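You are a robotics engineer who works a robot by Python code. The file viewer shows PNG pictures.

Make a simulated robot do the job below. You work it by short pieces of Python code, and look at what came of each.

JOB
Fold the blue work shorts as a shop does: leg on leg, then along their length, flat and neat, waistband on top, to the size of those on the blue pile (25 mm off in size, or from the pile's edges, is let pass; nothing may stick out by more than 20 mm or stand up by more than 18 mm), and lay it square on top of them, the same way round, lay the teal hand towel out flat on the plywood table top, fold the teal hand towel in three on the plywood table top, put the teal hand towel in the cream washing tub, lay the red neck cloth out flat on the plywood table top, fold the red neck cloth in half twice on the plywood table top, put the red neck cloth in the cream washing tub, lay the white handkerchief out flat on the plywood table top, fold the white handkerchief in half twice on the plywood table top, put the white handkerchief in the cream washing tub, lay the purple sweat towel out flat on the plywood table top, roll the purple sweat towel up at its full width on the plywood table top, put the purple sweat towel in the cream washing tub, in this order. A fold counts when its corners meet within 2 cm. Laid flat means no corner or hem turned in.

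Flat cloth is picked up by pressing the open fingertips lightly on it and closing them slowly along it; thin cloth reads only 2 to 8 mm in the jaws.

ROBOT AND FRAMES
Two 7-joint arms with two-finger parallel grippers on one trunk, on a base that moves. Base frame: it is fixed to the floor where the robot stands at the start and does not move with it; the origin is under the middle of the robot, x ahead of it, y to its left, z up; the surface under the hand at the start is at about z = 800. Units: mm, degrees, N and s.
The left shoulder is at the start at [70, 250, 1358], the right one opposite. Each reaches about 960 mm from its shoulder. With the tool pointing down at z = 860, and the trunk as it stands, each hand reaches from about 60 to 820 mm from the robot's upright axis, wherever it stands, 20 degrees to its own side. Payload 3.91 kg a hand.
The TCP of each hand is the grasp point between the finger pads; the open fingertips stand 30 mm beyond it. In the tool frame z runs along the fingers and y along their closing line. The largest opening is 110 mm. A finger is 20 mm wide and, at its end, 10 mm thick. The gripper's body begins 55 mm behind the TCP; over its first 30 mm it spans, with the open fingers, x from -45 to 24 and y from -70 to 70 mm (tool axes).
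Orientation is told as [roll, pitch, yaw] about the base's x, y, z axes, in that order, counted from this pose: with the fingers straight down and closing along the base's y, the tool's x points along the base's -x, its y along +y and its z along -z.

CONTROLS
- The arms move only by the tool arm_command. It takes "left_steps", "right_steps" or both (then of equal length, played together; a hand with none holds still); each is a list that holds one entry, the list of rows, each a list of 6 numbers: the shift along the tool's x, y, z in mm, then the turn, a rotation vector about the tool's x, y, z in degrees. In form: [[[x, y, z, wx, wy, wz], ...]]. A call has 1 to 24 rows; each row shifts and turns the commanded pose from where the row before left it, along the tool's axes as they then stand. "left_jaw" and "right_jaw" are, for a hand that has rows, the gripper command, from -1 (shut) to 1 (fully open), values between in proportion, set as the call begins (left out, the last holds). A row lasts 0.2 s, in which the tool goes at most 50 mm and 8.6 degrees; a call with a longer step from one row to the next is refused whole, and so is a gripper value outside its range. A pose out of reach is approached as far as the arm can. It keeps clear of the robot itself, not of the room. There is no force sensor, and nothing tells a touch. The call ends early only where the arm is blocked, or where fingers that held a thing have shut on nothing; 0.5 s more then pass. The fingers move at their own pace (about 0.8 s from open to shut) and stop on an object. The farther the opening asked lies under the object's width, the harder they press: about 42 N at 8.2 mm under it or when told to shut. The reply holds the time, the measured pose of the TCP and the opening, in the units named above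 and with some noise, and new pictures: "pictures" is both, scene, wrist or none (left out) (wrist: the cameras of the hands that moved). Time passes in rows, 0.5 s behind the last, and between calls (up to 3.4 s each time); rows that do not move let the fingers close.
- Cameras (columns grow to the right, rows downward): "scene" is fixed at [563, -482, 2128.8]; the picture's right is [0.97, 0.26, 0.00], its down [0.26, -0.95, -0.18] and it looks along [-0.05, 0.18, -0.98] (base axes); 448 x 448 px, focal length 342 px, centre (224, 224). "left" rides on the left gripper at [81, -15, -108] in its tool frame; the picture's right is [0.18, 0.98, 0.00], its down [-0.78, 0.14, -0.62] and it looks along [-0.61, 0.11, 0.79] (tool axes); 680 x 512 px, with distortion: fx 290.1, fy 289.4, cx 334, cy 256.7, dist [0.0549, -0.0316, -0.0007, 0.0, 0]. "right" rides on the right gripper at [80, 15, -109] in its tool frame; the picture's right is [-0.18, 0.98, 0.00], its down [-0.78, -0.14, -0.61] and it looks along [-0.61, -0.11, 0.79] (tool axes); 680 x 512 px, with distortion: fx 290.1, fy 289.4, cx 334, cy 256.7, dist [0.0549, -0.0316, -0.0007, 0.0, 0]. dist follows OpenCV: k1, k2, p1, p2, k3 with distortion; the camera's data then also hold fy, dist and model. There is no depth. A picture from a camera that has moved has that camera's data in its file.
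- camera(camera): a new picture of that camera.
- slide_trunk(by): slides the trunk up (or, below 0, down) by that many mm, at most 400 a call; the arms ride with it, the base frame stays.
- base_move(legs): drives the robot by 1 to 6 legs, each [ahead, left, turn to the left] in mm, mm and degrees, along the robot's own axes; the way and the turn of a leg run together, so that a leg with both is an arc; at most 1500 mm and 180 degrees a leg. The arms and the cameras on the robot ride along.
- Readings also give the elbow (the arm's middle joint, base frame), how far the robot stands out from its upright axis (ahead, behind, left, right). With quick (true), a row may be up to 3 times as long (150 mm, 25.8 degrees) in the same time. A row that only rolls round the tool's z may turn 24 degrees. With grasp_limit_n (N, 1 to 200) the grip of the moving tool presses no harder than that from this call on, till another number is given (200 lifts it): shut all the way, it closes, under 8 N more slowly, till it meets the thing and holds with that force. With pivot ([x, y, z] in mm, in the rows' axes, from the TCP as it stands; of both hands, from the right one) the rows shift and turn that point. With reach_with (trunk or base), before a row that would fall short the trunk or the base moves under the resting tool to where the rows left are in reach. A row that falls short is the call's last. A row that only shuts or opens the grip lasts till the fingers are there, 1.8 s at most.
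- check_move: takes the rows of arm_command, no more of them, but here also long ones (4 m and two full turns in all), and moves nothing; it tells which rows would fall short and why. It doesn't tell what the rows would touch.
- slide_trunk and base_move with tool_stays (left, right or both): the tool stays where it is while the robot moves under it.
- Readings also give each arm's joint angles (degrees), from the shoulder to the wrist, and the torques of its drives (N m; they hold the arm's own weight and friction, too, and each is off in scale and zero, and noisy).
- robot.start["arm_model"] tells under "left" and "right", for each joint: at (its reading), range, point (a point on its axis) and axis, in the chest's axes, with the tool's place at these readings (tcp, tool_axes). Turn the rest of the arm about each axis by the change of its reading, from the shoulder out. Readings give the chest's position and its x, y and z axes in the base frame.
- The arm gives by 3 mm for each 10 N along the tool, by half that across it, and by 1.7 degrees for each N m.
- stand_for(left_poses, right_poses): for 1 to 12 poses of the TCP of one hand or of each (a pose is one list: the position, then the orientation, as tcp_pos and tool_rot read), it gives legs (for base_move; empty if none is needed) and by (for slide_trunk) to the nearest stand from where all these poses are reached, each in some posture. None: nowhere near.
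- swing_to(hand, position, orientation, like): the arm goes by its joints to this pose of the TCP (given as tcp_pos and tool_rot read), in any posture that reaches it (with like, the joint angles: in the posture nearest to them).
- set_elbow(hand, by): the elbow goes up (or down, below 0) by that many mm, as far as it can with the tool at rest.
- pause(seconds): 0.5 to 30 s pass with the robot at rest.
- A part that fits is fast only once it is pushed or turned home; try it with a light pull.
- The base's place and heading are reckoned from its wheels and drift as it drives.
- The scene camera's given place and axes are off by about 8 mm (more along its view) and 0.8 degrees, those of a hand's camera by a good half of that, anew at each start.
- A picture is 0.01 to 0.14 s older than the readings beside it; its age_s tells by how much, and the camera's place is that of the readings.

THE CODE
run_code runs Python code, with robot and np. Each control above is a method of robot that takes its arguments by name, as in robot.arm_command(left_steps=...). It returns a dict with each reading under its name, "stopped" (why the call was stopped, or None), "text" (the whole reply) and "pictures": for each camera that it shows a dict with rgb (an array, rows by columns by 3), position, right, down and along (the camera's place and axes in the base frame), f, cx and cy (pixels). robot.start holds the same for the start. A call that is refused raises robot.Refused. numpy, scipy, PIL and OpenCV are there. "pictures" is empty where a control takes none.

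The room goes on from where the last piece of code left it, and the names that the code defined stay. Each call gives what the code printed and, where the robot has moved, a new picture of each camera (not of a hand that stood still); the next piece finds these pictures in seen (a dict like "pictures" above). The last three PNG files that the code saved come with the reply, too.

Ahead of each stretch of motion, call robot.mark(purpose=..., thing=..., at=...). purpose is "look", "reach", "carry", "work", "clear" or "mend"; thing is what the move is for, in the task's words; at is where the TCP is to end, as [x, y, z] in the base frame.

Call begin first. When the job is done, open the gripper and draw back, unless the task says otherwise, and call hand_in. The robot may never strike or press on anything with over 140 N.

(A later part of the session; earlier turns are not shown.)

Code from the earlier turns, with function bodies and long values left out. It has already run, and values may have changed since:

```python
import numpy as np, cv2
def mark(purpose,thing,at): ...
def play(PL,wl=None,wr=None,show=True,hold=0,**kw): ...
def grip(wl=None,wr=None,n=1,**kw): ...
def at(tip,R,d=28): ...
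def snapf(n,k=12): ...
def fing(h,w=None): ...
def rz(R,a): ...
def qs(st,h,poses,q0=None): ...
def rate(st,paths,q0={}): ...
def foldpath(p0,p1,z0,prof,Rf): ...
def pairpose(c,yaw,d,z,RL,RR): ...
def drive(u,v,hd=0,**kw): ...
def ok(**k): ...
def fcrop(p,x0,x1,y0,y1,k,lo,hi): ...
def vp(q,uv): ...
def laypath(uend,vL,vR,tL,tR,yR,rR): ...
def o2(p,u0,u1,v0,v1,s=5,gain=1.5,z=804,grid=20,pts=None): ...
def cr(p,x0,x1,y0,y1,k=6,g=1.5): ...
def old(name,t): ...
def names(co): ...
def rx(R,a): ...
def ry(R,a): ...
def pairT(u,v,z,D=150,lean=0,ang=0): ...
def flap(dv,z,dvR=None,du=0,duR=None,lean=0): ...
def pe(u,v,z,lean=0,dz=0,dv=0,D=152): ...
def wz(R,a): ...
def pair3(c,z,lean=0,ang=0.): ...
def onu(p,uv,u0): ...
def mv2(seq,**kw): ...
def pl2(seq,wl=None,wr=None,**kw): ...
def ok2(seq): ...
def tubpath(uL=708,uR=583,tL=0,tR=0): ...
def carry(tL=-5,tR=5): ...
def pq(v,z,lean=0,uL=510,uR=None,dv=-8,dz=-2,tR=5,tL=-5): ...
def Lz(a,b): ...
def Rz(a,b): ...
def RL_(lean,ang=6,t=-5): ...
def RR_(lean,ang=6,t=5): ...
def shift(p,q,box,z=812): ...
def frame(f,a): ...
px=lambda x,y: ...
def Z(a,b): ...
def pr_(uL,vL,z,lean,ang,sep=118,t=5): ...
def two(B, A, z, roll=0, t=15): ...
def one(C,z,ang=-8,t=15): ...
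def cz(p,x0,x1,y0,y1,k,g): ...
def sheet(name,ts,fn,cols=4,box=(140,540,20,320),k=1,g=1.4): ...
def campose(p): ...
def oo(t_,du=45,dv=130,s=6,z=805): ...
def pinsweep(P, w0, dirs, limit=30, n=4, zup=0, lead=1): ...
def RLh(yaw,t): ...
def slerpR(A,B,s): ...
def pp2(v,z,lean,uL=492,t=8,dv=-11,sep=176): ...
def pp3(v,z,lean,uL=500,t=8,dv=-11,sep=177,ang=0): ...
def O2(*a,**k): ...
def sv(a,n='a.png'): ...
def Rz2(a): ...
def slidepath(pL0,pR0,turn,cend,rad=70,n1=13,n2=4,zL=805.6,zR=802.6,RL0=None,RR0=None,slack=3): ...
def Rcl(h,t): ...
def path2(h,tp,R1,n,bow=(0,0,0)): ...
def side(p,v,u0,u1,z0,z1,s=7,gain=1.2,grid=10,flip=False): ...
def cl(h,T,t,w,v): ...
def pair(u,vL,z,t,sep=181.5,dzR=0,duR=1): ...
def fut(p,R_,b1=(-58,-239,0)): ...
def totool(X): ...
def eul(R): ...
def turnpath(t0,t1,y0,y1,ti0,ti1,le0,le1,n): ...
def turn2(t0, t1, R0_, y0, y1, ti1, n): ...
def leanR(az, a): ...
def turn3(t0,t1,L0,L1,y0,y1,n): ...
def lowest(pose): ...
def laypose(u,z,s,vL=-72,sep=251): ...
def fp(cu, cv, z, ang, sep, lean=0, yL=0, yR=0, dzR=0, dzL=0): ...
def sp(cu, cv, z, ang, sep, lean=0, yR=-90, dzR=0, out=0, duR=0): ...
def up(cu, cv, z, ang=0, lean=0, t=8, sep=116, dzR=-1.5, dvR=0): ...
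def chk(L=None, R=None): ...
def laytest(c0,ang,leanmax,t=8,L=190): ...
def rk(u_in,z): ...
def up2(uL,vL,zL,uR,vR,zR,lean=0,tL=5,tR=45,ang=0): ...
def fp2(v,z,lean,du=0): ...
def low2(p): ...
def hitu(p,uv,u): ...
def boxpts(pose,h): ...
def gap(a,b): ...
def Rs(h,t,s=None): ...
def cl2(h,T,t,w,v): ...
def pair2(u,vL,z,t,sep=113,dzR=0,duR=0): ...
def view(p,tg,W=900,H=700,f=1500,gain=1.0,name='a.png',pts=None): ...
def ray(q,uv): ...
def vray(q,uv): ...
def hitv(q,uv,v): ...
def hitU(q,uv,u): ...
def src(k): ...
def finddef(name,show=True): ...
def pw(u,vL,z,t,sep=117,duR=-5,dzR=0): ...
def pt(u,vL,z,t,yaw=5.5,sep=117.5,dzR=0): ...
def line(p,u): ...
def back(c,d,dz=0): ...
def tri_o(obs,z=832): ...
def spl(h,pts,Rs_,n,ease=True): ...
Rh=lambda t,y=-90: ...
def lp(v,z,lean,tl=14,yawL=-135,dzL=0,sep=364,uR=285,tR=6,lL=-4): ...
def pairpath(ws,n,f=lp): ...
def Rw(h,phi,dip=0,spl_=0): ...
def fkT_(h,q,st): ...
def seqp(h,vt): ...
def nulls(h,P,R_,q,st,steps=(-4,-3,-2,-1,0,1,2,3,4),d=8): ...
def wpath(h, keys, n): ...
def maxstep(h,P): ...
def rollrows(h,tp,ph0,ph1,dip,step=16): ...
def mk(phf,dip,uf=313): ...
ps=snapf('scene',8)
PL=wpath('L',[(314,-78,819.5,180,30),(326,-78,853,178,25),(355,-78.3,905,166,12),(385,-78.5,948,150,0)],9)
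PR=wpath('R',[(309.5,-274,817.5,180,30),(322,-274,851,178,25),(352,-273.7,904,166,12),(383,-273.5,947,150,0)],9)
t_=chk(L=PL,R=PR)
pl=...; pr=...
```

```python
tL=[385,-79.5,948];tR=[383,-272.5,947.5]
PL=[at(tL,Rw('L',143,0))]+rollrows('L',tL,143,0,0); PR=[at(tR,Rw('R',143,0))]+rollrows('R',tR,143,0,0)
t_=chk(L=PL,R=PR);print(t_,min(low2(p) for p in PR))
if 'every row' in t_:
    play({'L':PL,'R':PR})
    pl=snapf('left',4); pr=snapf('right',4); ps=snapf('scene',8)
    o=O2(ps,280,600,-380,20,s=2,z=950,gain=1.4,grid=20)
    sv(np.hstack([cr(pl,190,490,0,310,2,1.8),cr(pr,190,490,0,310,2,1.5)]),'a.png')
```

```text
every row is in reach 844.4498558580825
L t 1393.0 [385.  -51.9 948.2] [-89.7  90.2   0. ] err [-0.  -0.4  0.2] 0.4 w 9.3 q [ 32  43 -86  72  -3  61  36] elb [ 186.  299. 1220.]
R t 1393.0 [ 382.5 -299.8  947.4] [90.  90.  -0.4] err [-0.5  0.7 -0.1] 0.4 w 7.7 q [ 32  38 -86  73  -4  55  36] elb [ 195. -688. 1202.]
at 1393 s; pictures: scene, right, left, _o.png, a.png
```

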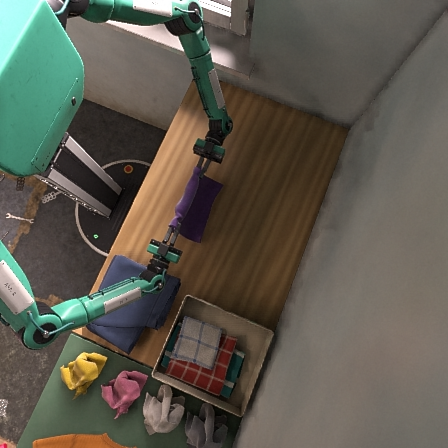

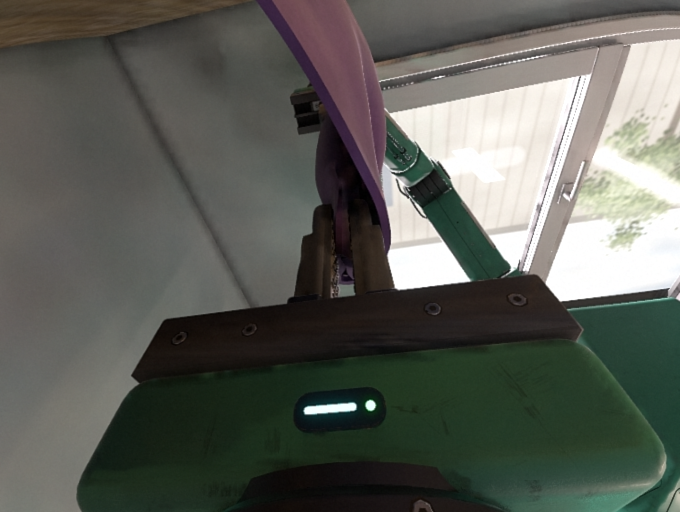

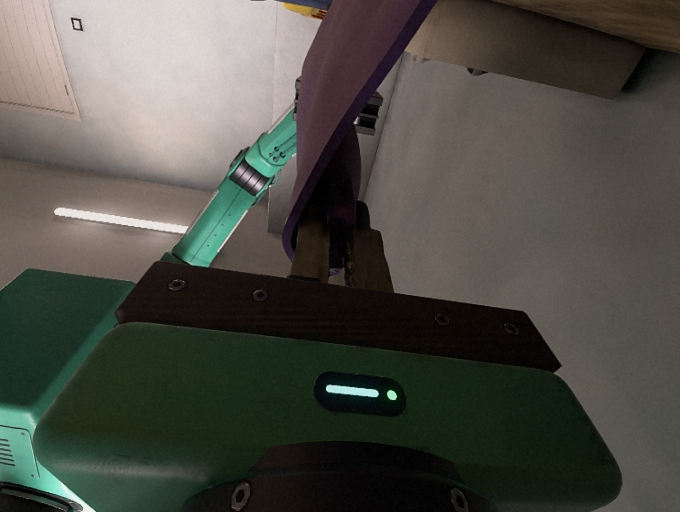

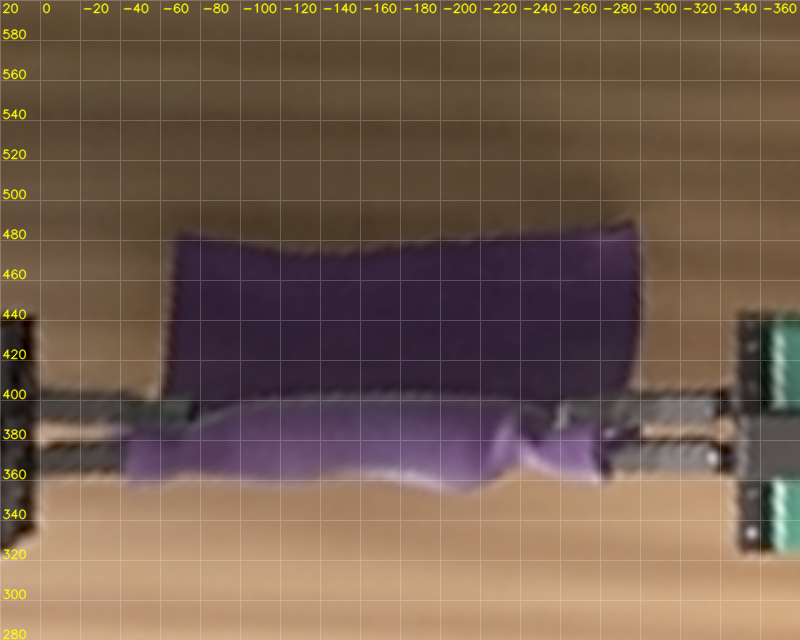

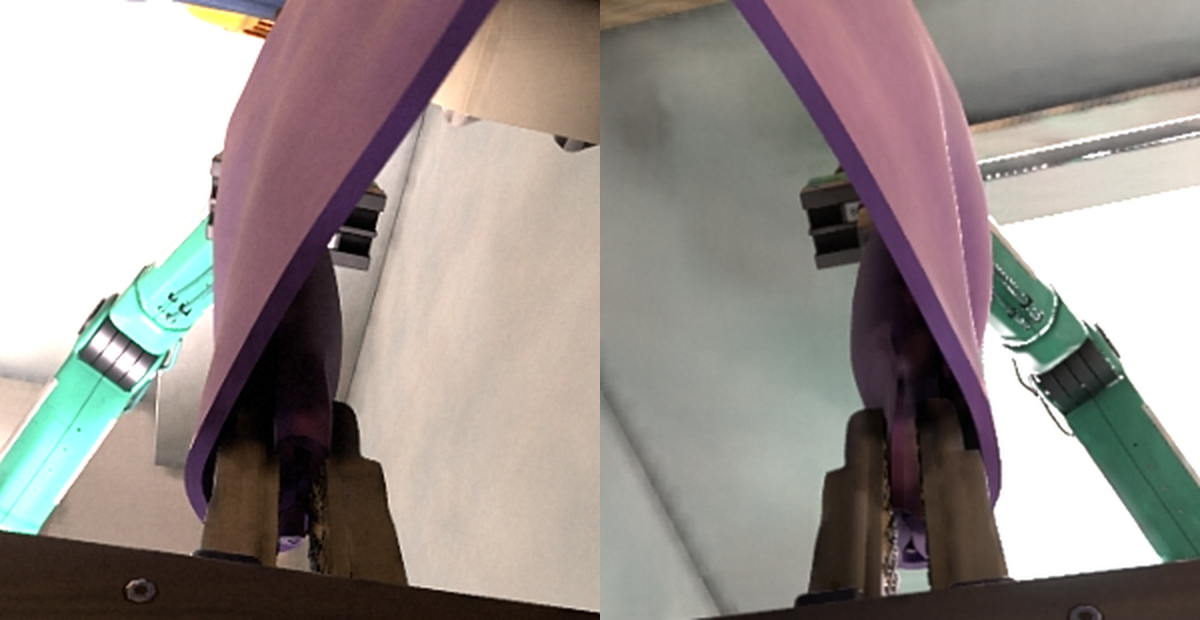

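```python
def mk2(phf=-170,dip=27):
    KL=[(385,-79.5,948,0,0),(383,-79.5,940,-44,0),(378,-79.5,922,-87,3),(366,-79.7,884,-129,13),(351,-80,832,phf,dip)]
    KR=[(383,-272.5,947.5,0,0),(381,-272.5,939.5,-44,0),(376,-272.5,921,-87,3),(364,-272.3,883,-129,13),(348,-272,830.5,phf,dip)]
    return wpath('L',KL,22),wpath('R',KR,22)
PL,PR=mk2()
print(maxstep('L',PL),maxstep('R',PR),[round(low2(p)) for p in PR])
print(chk(L=PL,R=PR))
```

```text
[9.8 8.1] [10.   8.1] [848, 851, 855, 861, 864, 858, 855, 853, 852, 853, 854, 849, 840, 833, 827, 823, 820, 818, 816, 816, 817, 818]
every row is in reach
at 1393 s; pictures: scene
```

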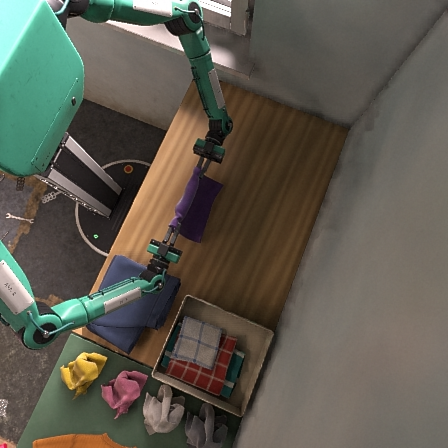

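```python
mark('work','purple sweat towel',[351,-55,845])
play({'L':PL[:17],'R':PR[:17]})
pl=snapf('left',4); pr=snapf('right',4); ps=snapf('scene',8)
o=O2(ps,280,600,-380,20,s=2,z=880,gain=1.4,grid=20)
sv(np.hstack([cr(pl,190,490,0,310,2,1.7),cr(pr,190,490,0,310,2,1.3)]),'a.png')
```

```text
L t 1397.2 [364.7 -53.6 887.1] [ 75.1 -69.5 -45.3] err [-0.1 -1.   0.4] 0.2 w 9.0 q [  48   39 -119   72   20   50  152] elb [ 256.  280. 1258.]
R t 1397.2 [ 363.  -299.3  885.5] [-75.  -69.5  45.1] err [ 0.2  0.2 -0.2] 0.3 w 7.4 q [  48   34 -119   73   23   44  151] elb [ 270. -665. 1244.]
at 1397 s; pictures: scene, right, left, _o.png, a.png
```

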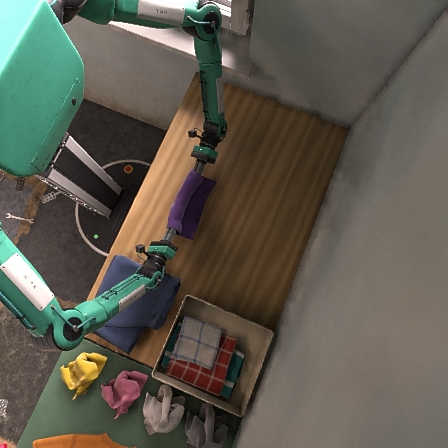

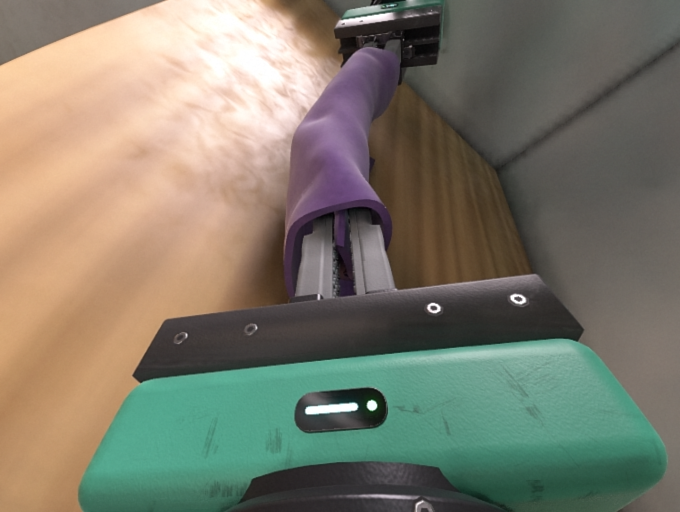

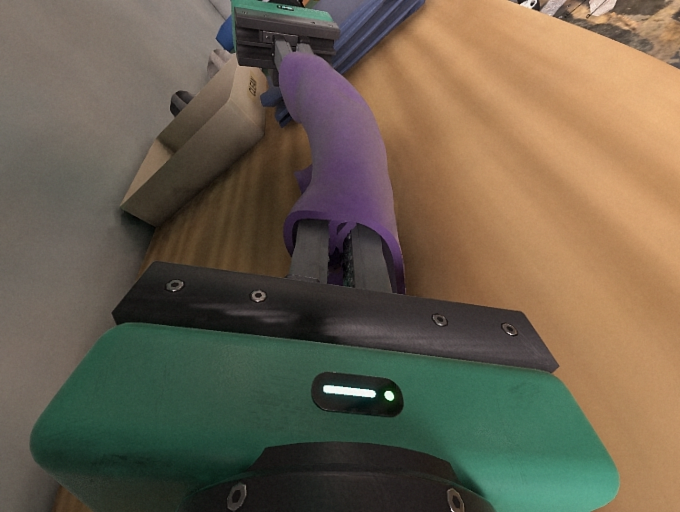

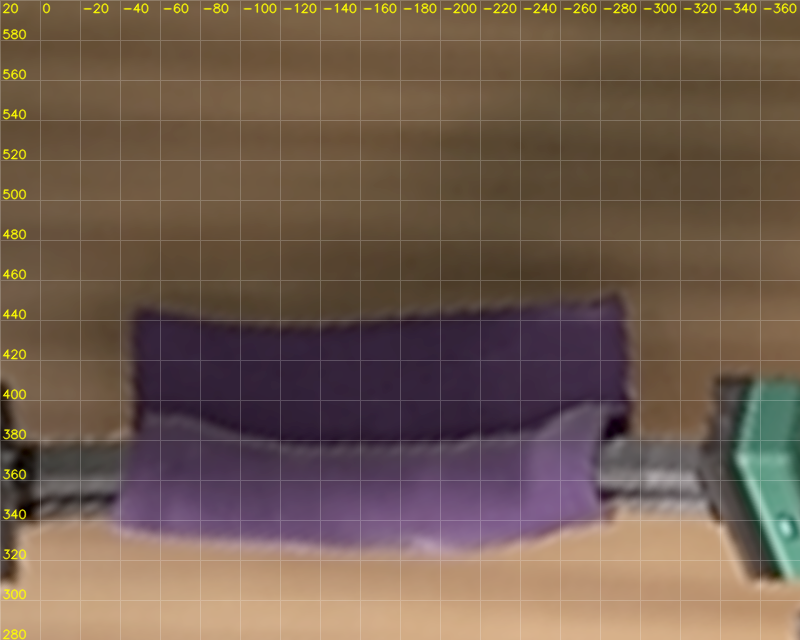

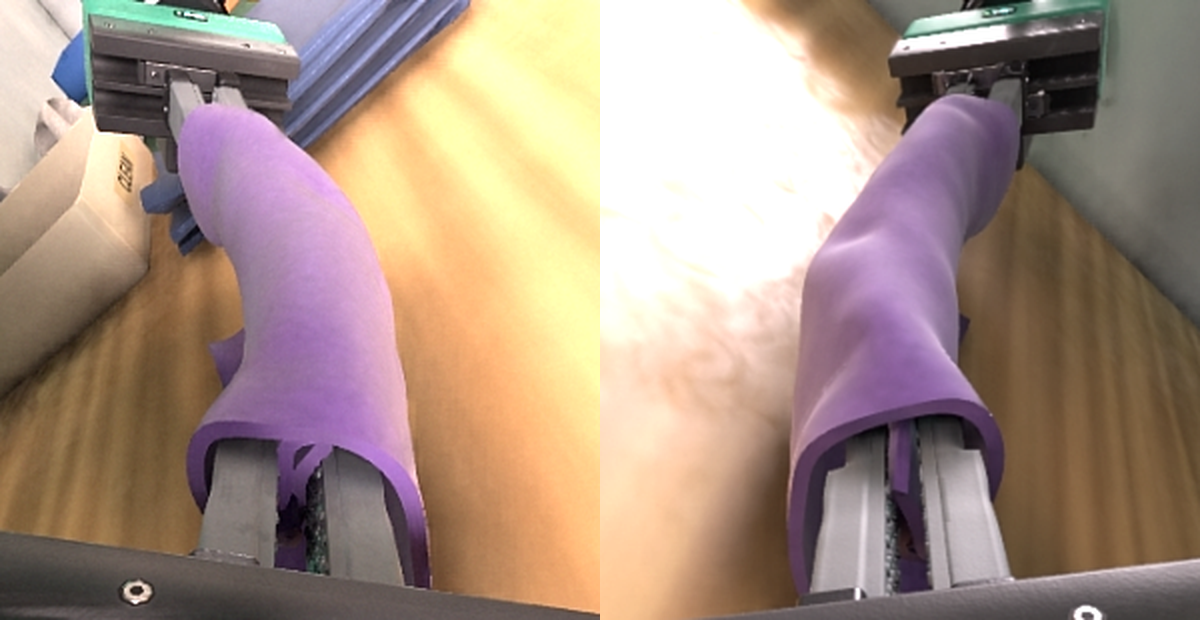

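```python
play({'L':PL[17:],'R':PR[17:]})
pl=snapf('left',4); pr=snapf('right',4); ps=snapf('scene',8)
o=O2(ps,280,600,-380,20,s=2,z=825,gain=1.4,grid=20)
sv(np.hstack([cr(pl,190,490,0,310,2,1.7),cr(pr,190,490,0,310,2,1.3)]),'a.png')
```

```text
L t 1399.1 [351.  -55.8 844.6] [ 85.4 -62.7  -8.9] err [-0.  -0.7 -0.1] 0.1 w 9.0 q [  60   28 -147   73   50   44  172] elb [ 323.  222. 1286.]
R t 1399.1 [ 348.2 -296.7  842.8] [-85.5 -62.5   9. ] err [ 0.2  0.3 -0.4] 0.2 w 7.4 q [  57   26 -140   75   50   36  172] elb [ 321. -620. 1267.]
at 1399 s; pictures: scene, right, left, _o.png, a.png
```

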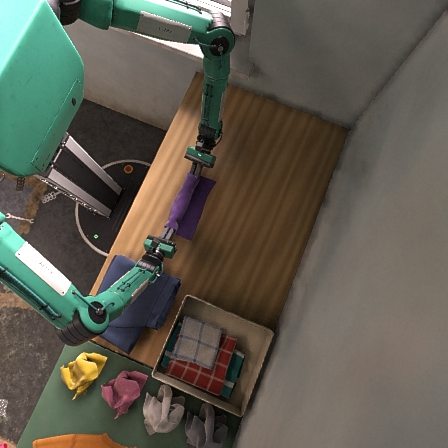

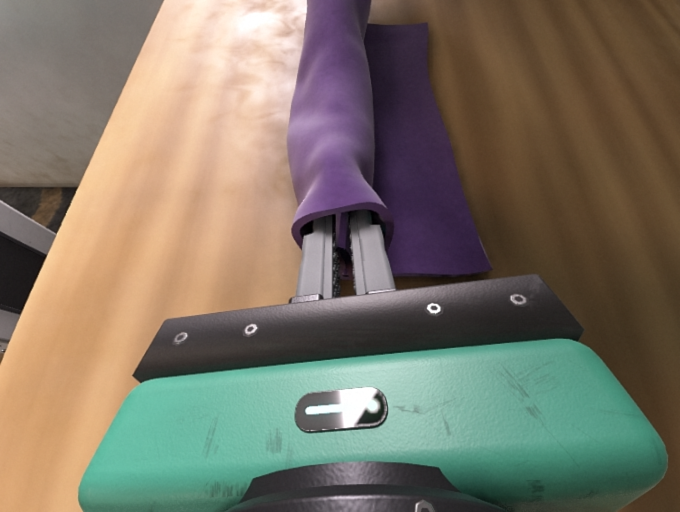

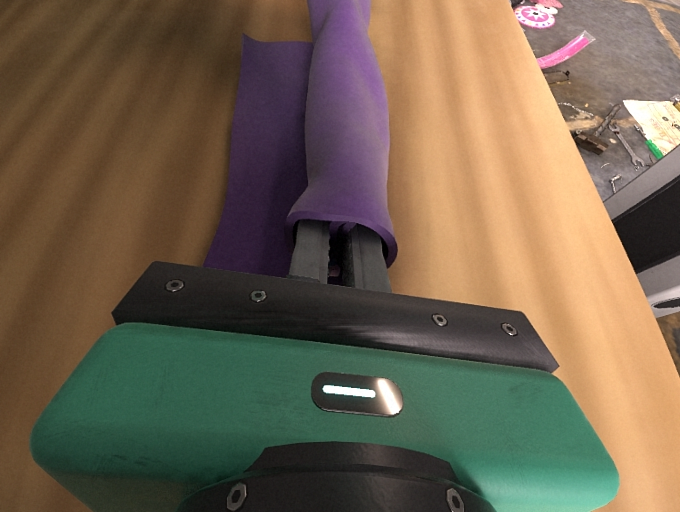

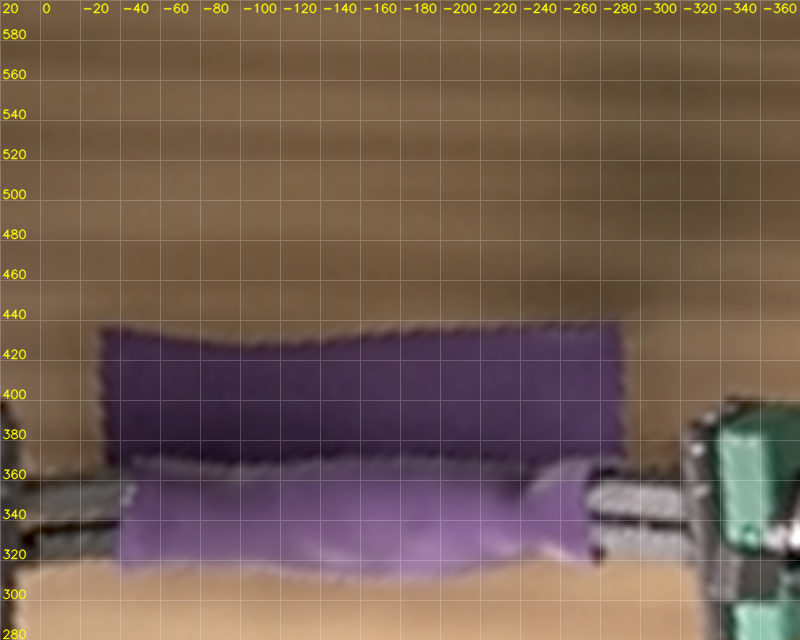

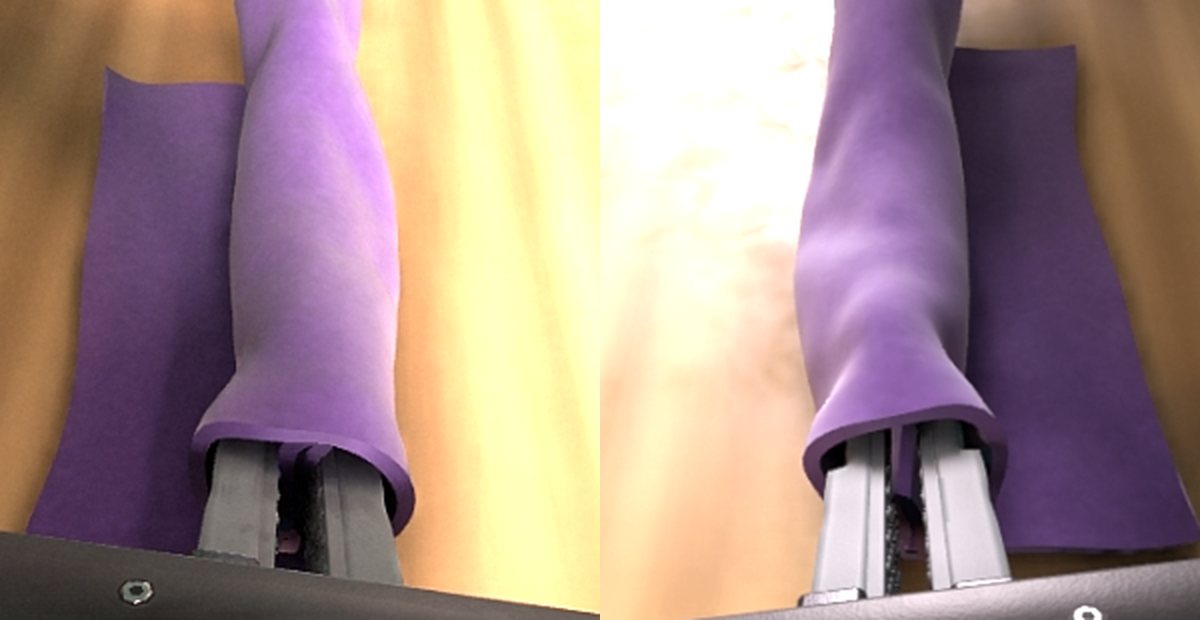

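```python
mark('work','purple sweat towel',[348,-335,868])
grip(wr=19,n=1)
PR=wpath('R',[(348,-272,830.5,-170,27),(348,-282,835.5,-169,28),(348,-295,843,-168,30),(348,-311,855,-166,32)],6)
t_=chk(R=PR);print(t_,[round(low2(p)) for p in PR])
if 'every row' in t_:
    play({'R':PR})
pl=snapf('left',4); pr=snapf('right',8); ps=snapf('scene',8)
o=O2(ps,280,600,-380,20,s=2,z=825,gain=1.4,grid=20)
sv(np.hstack([cr(pl,190,490,0,310,2,1.6),cr(pr,190,490,0,310,2,1.2)]),'a.png')
```

```text
R t 1404.2 [ 348.3 -297.   843. ] [-85.5 -62.5   8.9] err [ 0.3 -0.  -0.2] 0.2 w 19.2 q [  57   26 -140   75   50   36  172] elb [ 321. -620. 1268.]
every row is in reach [820, 824, 828, 834, 840, 848]
R t 1406.0 [ 348.  -334.1  869.6] [-82.7 -57.2  11.7] err [-0.   0.6 -0.2] 0.3 w 19.2 q [  62   32 -141   83   48   30  168] elb [ 322. -657. 1305.]
at 1406 s; pictures: scene, right, _o.png, a.png
```

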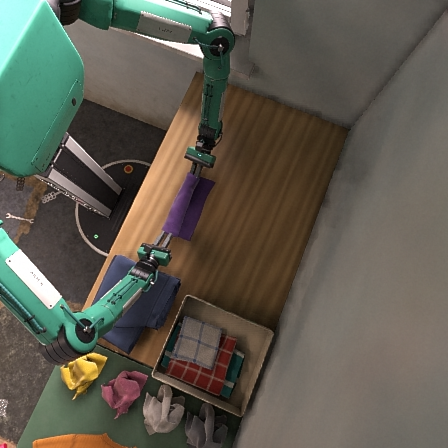

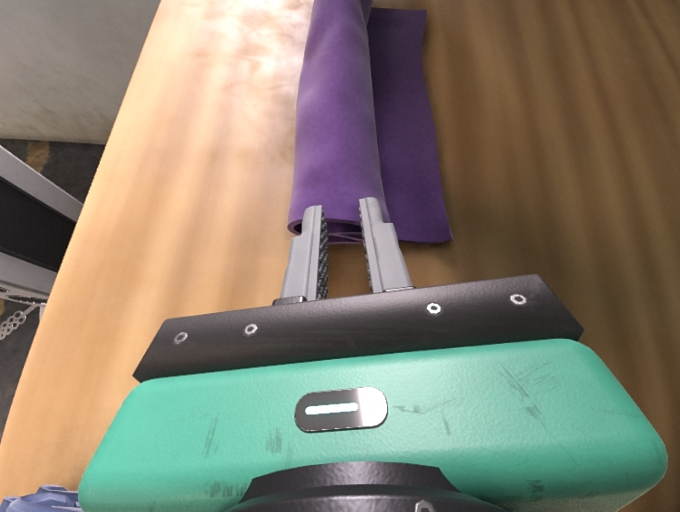

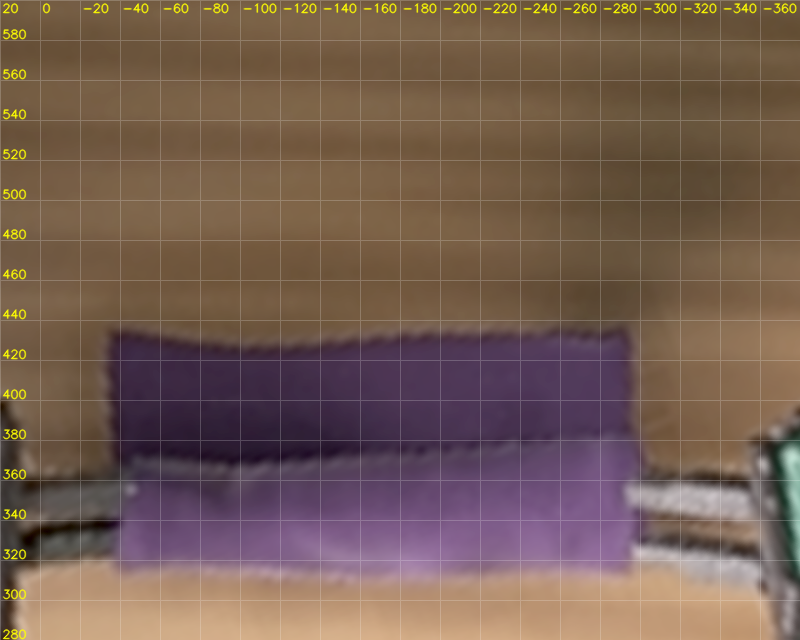

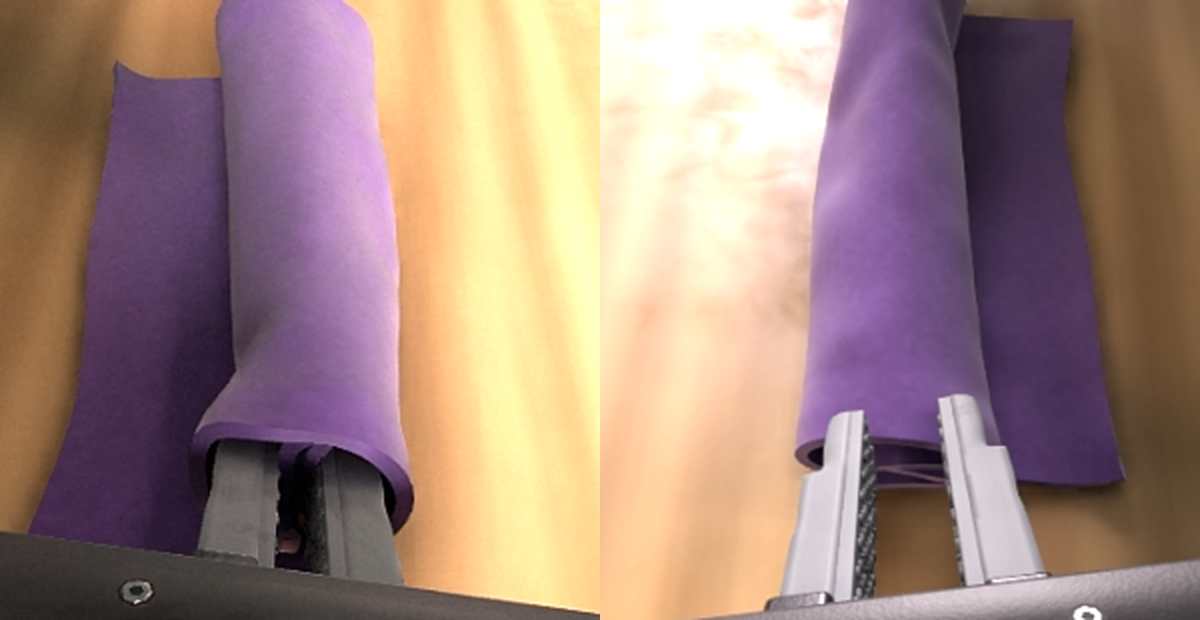

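```python
mark('reach','purple sweat towel',[325,-240,880])
P1=wpath('R',[(348,-311,855,-166,32),(347,-328,874,-155,35),(346,-338,884,-143,38)],3)
P2=rollrows('R',[346,-338,884],-143,-15,38,21.5)
PR=P1+P2
print(maxstep('R',P1),[round(low2(p)) for p in PR])
t_=chk(R=PR);print(t_)
if 'every row' in t_:
    play({'R':PR})
    pr=snapf('right',12)
    sv(side(pr,-302,290,450,790,870,s=7,gain=1.8),'a.png')
```

```text
[18.8  8.4] [860, 868, 874, 870, 874, 877, 878, 887, 889]
every row is in reach
R t 1408.3 [ 346.  -359.8  900.4] [81.  51.3 11.5] err [ 0.   0.3 -0.8] 0.5 w 19.2 q [  53   46 -117   92  -13   17   64] elb [ 250. -733. 1299.]
at 1408 s; pictures: scene, right, a.png
```

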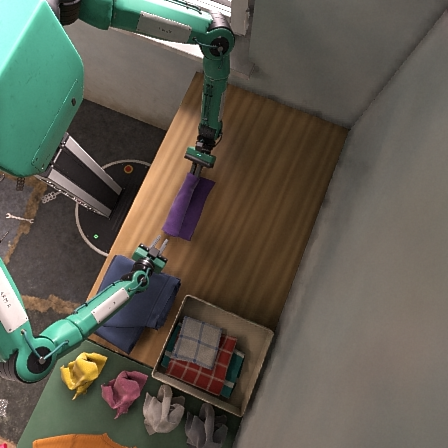

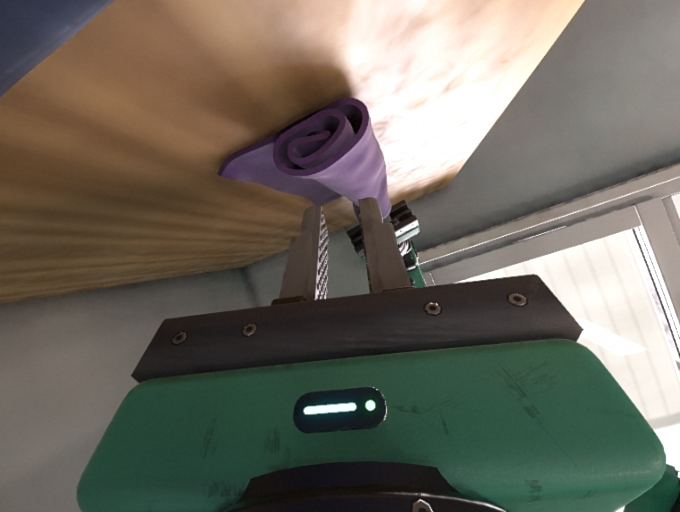

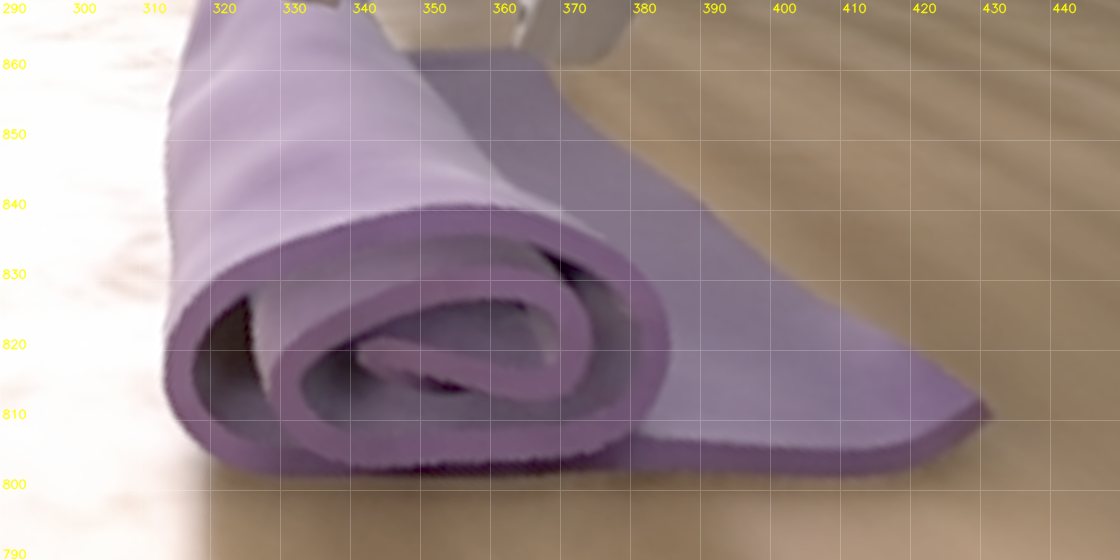

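```python
mark('reach','purple sweat towel',[346,-238,840])
PR=wpath('R',[(346,-338,884,-15,38),(346,-295,892,-9,55),(346,-252,880,-3,72),(346,-238,852,0,84),(346,-237,812.5,0,86)],12)
print(maxstep('R',PR),[round(low2(p)) for p in PR])
t_=chk(R=PR);print(t_)
if 'every row' in t_:
    play({'R':PR[:9]},None,86)
    pl=snapf('left',4); pr=snapf('right',8)
    a=O2(pr,280,440,-320,-160,s=4,z=820,gain=1.4,grid=10)
```

```text
[18.8  6.3] [907, 924, 938, 947, 950, 950, 948, 941, 932, 921, 908, 894]
every row is in reach
R t 1410.7 [ 346.2 -240.4  880.1] [89.9  5.9  0. ] err [0.2 0.6 0.3] 0.1 w 86.4 q [  77    3 -146   94   57  -32   27] elb [ 408. -466. 1372.]
at 1411 s; pictures: scene, right, _o.png
```

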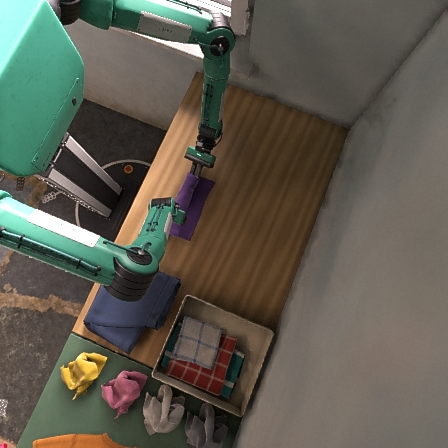

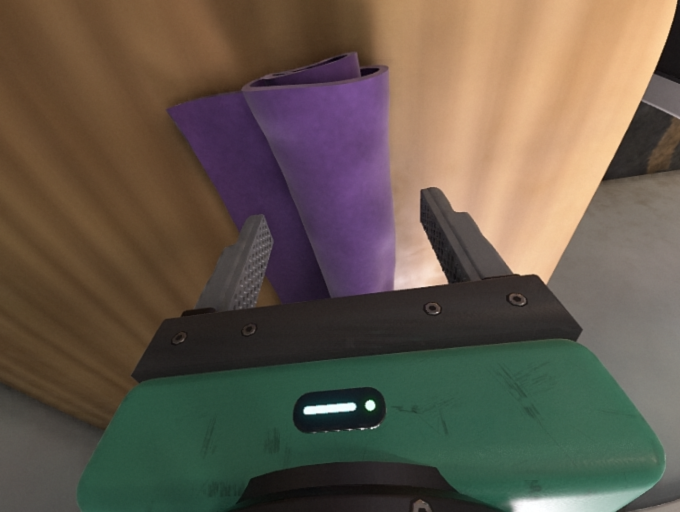

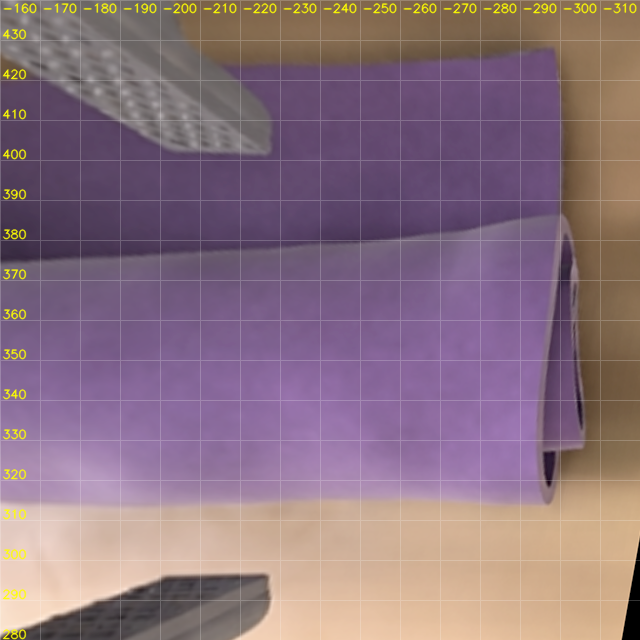

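```python
PR=path2('R',[347,-237,812.5],Rw('R',0,86),3)
t_=chk(R=PR);print(t_)
if 'every row' in t_:
    play({'R':PR})
    grip(wr=42,n=1)
    pl=snapf('left',4); pr=snapf('right',8)
    a=O2(pr,280,460,-330,-170,s=4,z=825,gain=1.4,grid=10)
```

```text
every row is in reach
R t 1411.8 [ 347.6 -237.5  840.4] [89.9  4.   0. ] err [ 0.6  1.5 -0. ] 0.1 w 86.4 q [  69    4 -142   86   59  -36   18] elb [ 391. -475. 1324.]
R t 1413.3 [ 347.4 -237.5  840.8] [89.9  3.8  0.3] err [0.4 1.5 0.4] 0.4 w 41.6 q [  69    4 -142   86   60  -36   18] elb [ 391. -474. 1324.]
at 1413 s; pictures: scene, right, _o.png
```

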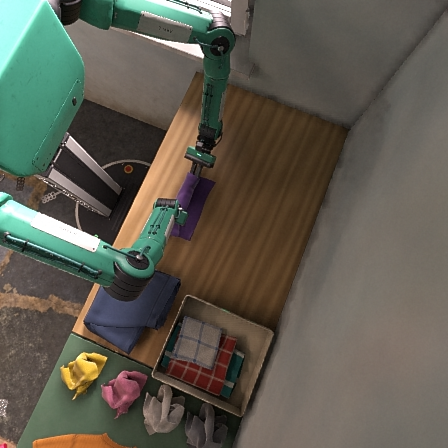

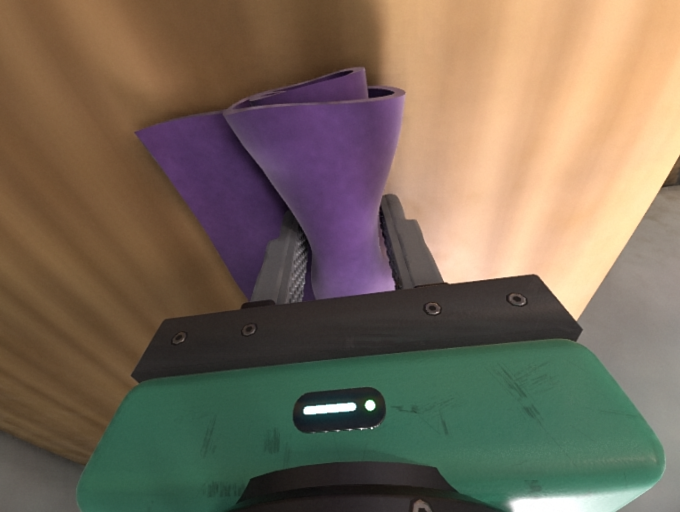

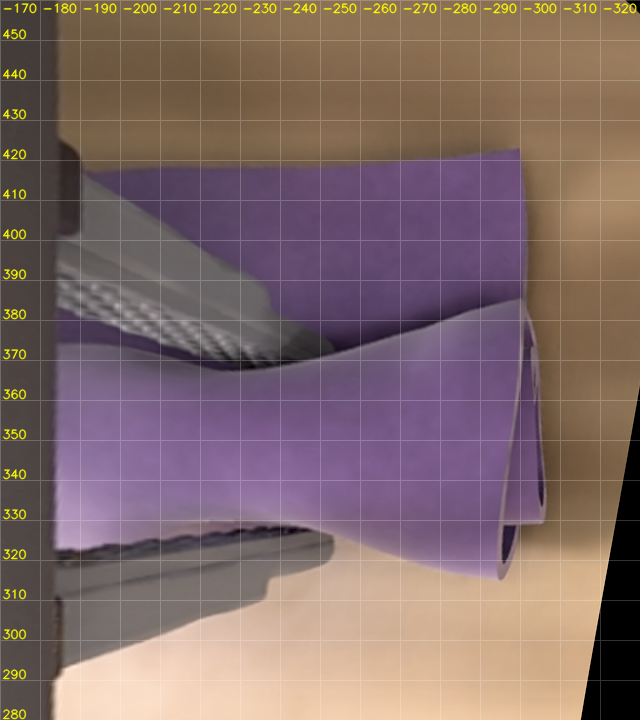

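```python
mark('work','purple sweat towel',[351,-12,872])
grip(wl=20,n=1)
PL=wpath('L',[(351,-80,832,-170,27),(351,-69,837.5,-169,28),(351,-54,846,-167,29),(351,-34,859,-163,31)],6)
t_=chk(L=PL);print(t_,[round(low2(p)) for p in PL])
if 'every row' in t_:
    play({'L':PL})
pl=snapf('left',8)
sv(cr(pl,190,490,0,310,3,1.8),'a.png')
```

```text
L t 1413.9 [350.9 -54.5 844.3] [ 85.4 -62.8  -8.9] err [-0.1  0.6 -0.4] 0.2 w 19.8 q [  60   28 -147   74   50   44  172] elb [ 323.  223. 1285.]
every row is in reach [822, 826, 830, 834, 840, 847]
L t 1415.7 [351.2 -10.1 872.9] [ 81.1 -58.1 -14.3] err [ 0.2 -0.1 -0.5] 0.3 w 19.8 q [  65   35 -148   81   45   39  167] elb [ 317.  265. 1324.]
at 1416 s; pictures: scene, left, a.png
```

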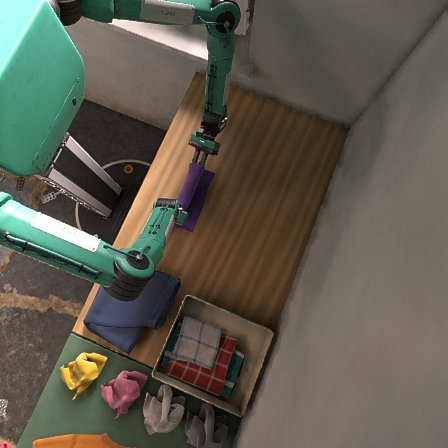

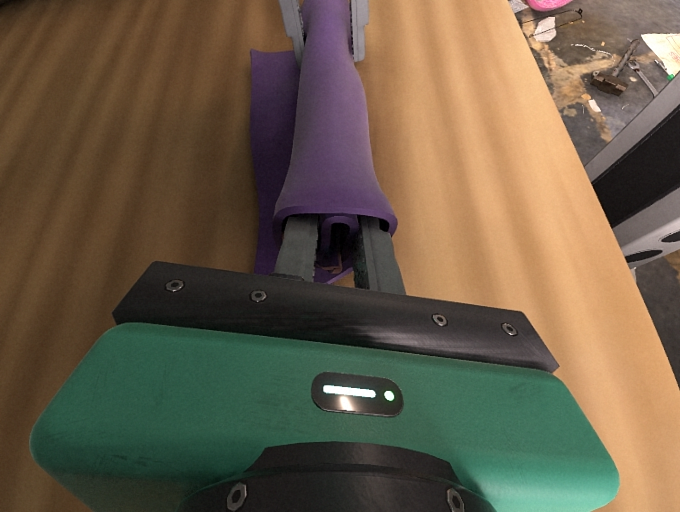

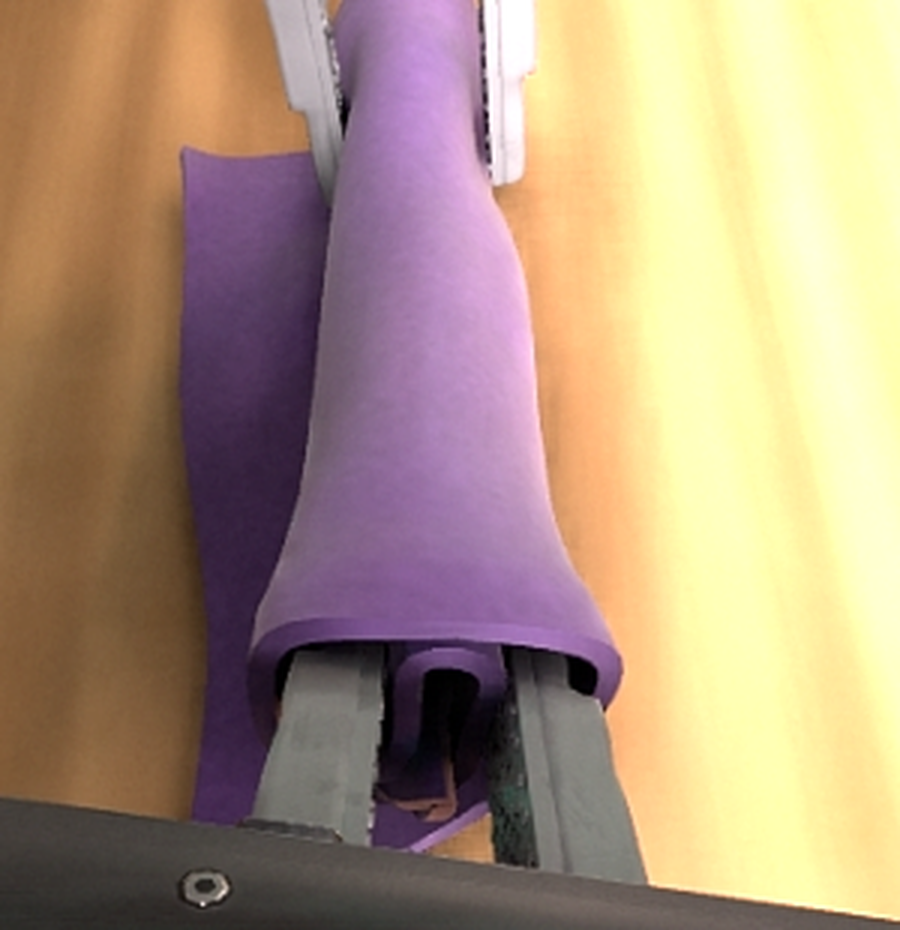

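```python
pr=snapf('right',6)
a=O2(pr,280,460,-320,-160,s=4,z=825,gain=1.4,grid=10)
mark('mend','purple sweat towel',[351,25,868])
grip(wr=0,n=1,grasp_limit_n=15)
pl=snapf('left',6); pr=snapf('right',8)
b=O2(pr,280,460,-320,-160,s=4,z=825,gain=1.4,grid=10)
sv(np.hstack([a,b]),'a.png')
```

```text
R t 1418.7 [ 347.4 -237.4  841. ] [90.   4.1  0.2] err [0.4 1.6 0.6] 0.2 w 17.3 q [  69    4 -142   86   59  -36   18] elb [ 391. -475. 1324.]
at 1419 s; pictures: scene, right, _o.png, a.png
```

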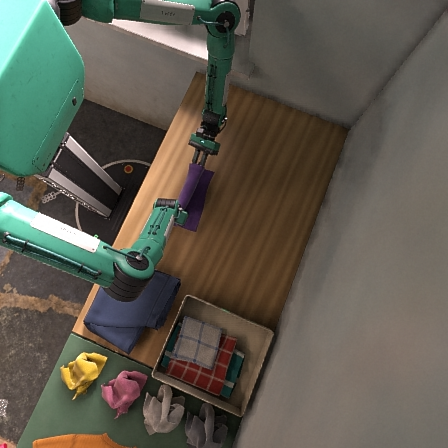

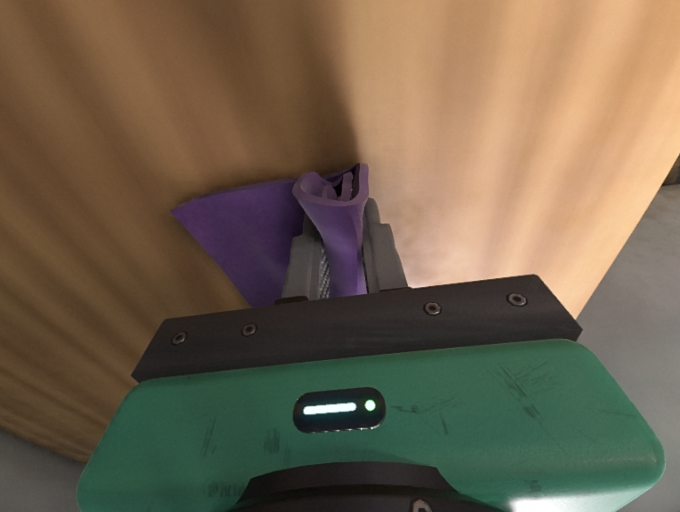

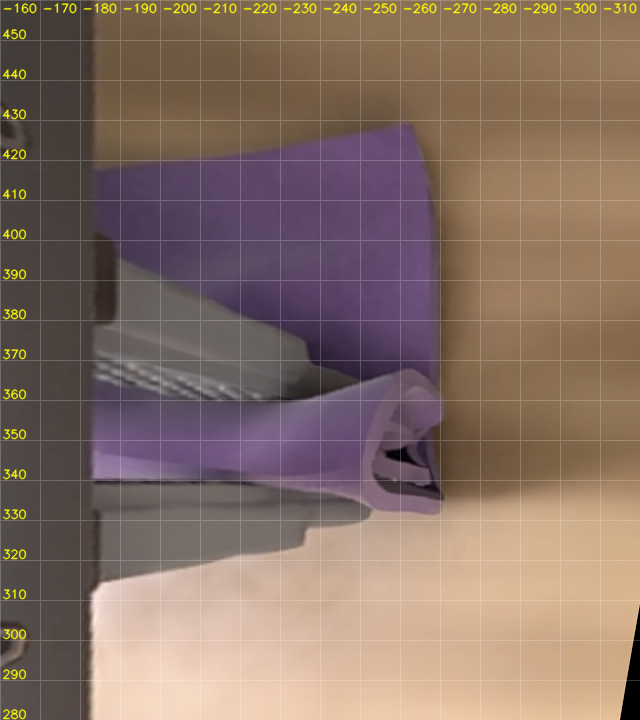

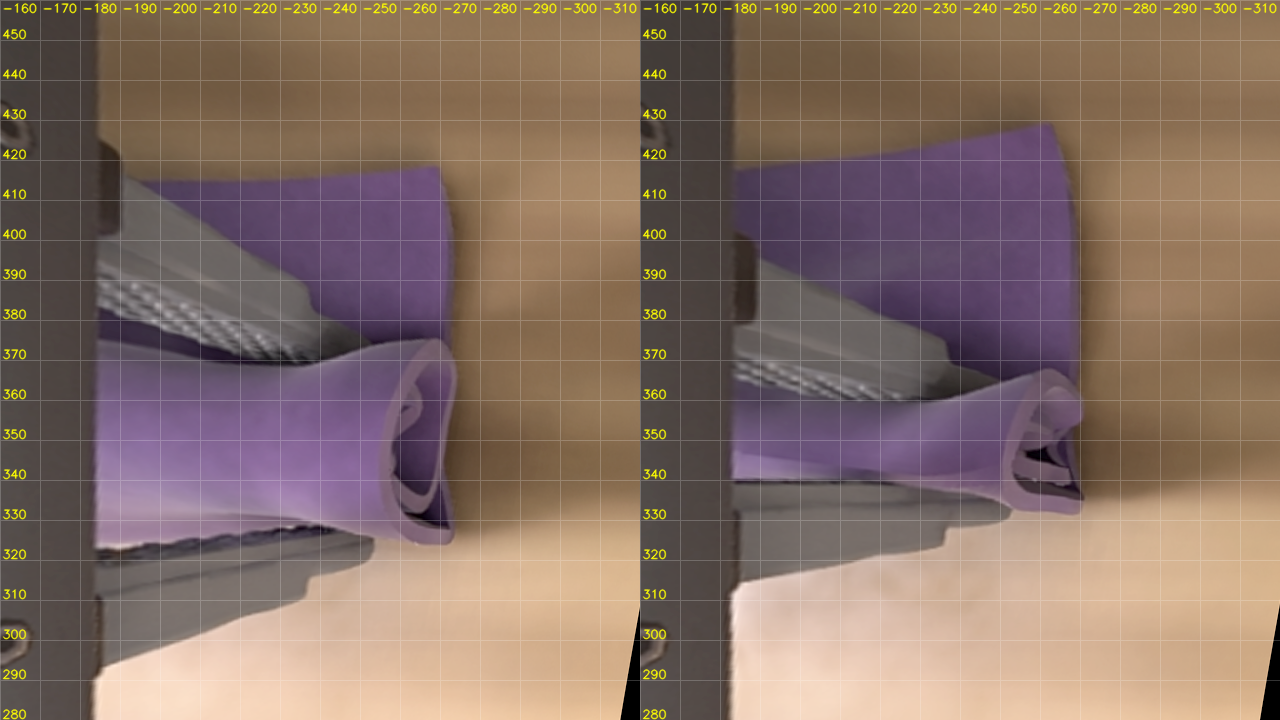

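```python
PL=wpath('L',[(351,-34,859,-163,31),(351,-22,855,-163,31),(351,-8,853,-163,31),(351,10,857,-160,31)],6)
t_=chk(L=PL);print(t_,[round(low2(p)) for p in PL])
if 'every row' in t_:
    play({'L':PL})
pl=snapf('left',8)
sv(cr(pl,190,490,0,310,3,1.8),'a.png')
```

```text
every row is in reach [845, 843, 842, 841, 842, 843]
L t 1420.6 [350.7  34.4 871.4] [ 79.5 -57.6 -17.1] err [-0.3  0.4 -0. ] 0.2 w 19.8 q [  64   39 -148   78   40   43  167] elb [ 302.  286. 1328.]
at 1421 s; pictures: scene, left, a.png
```

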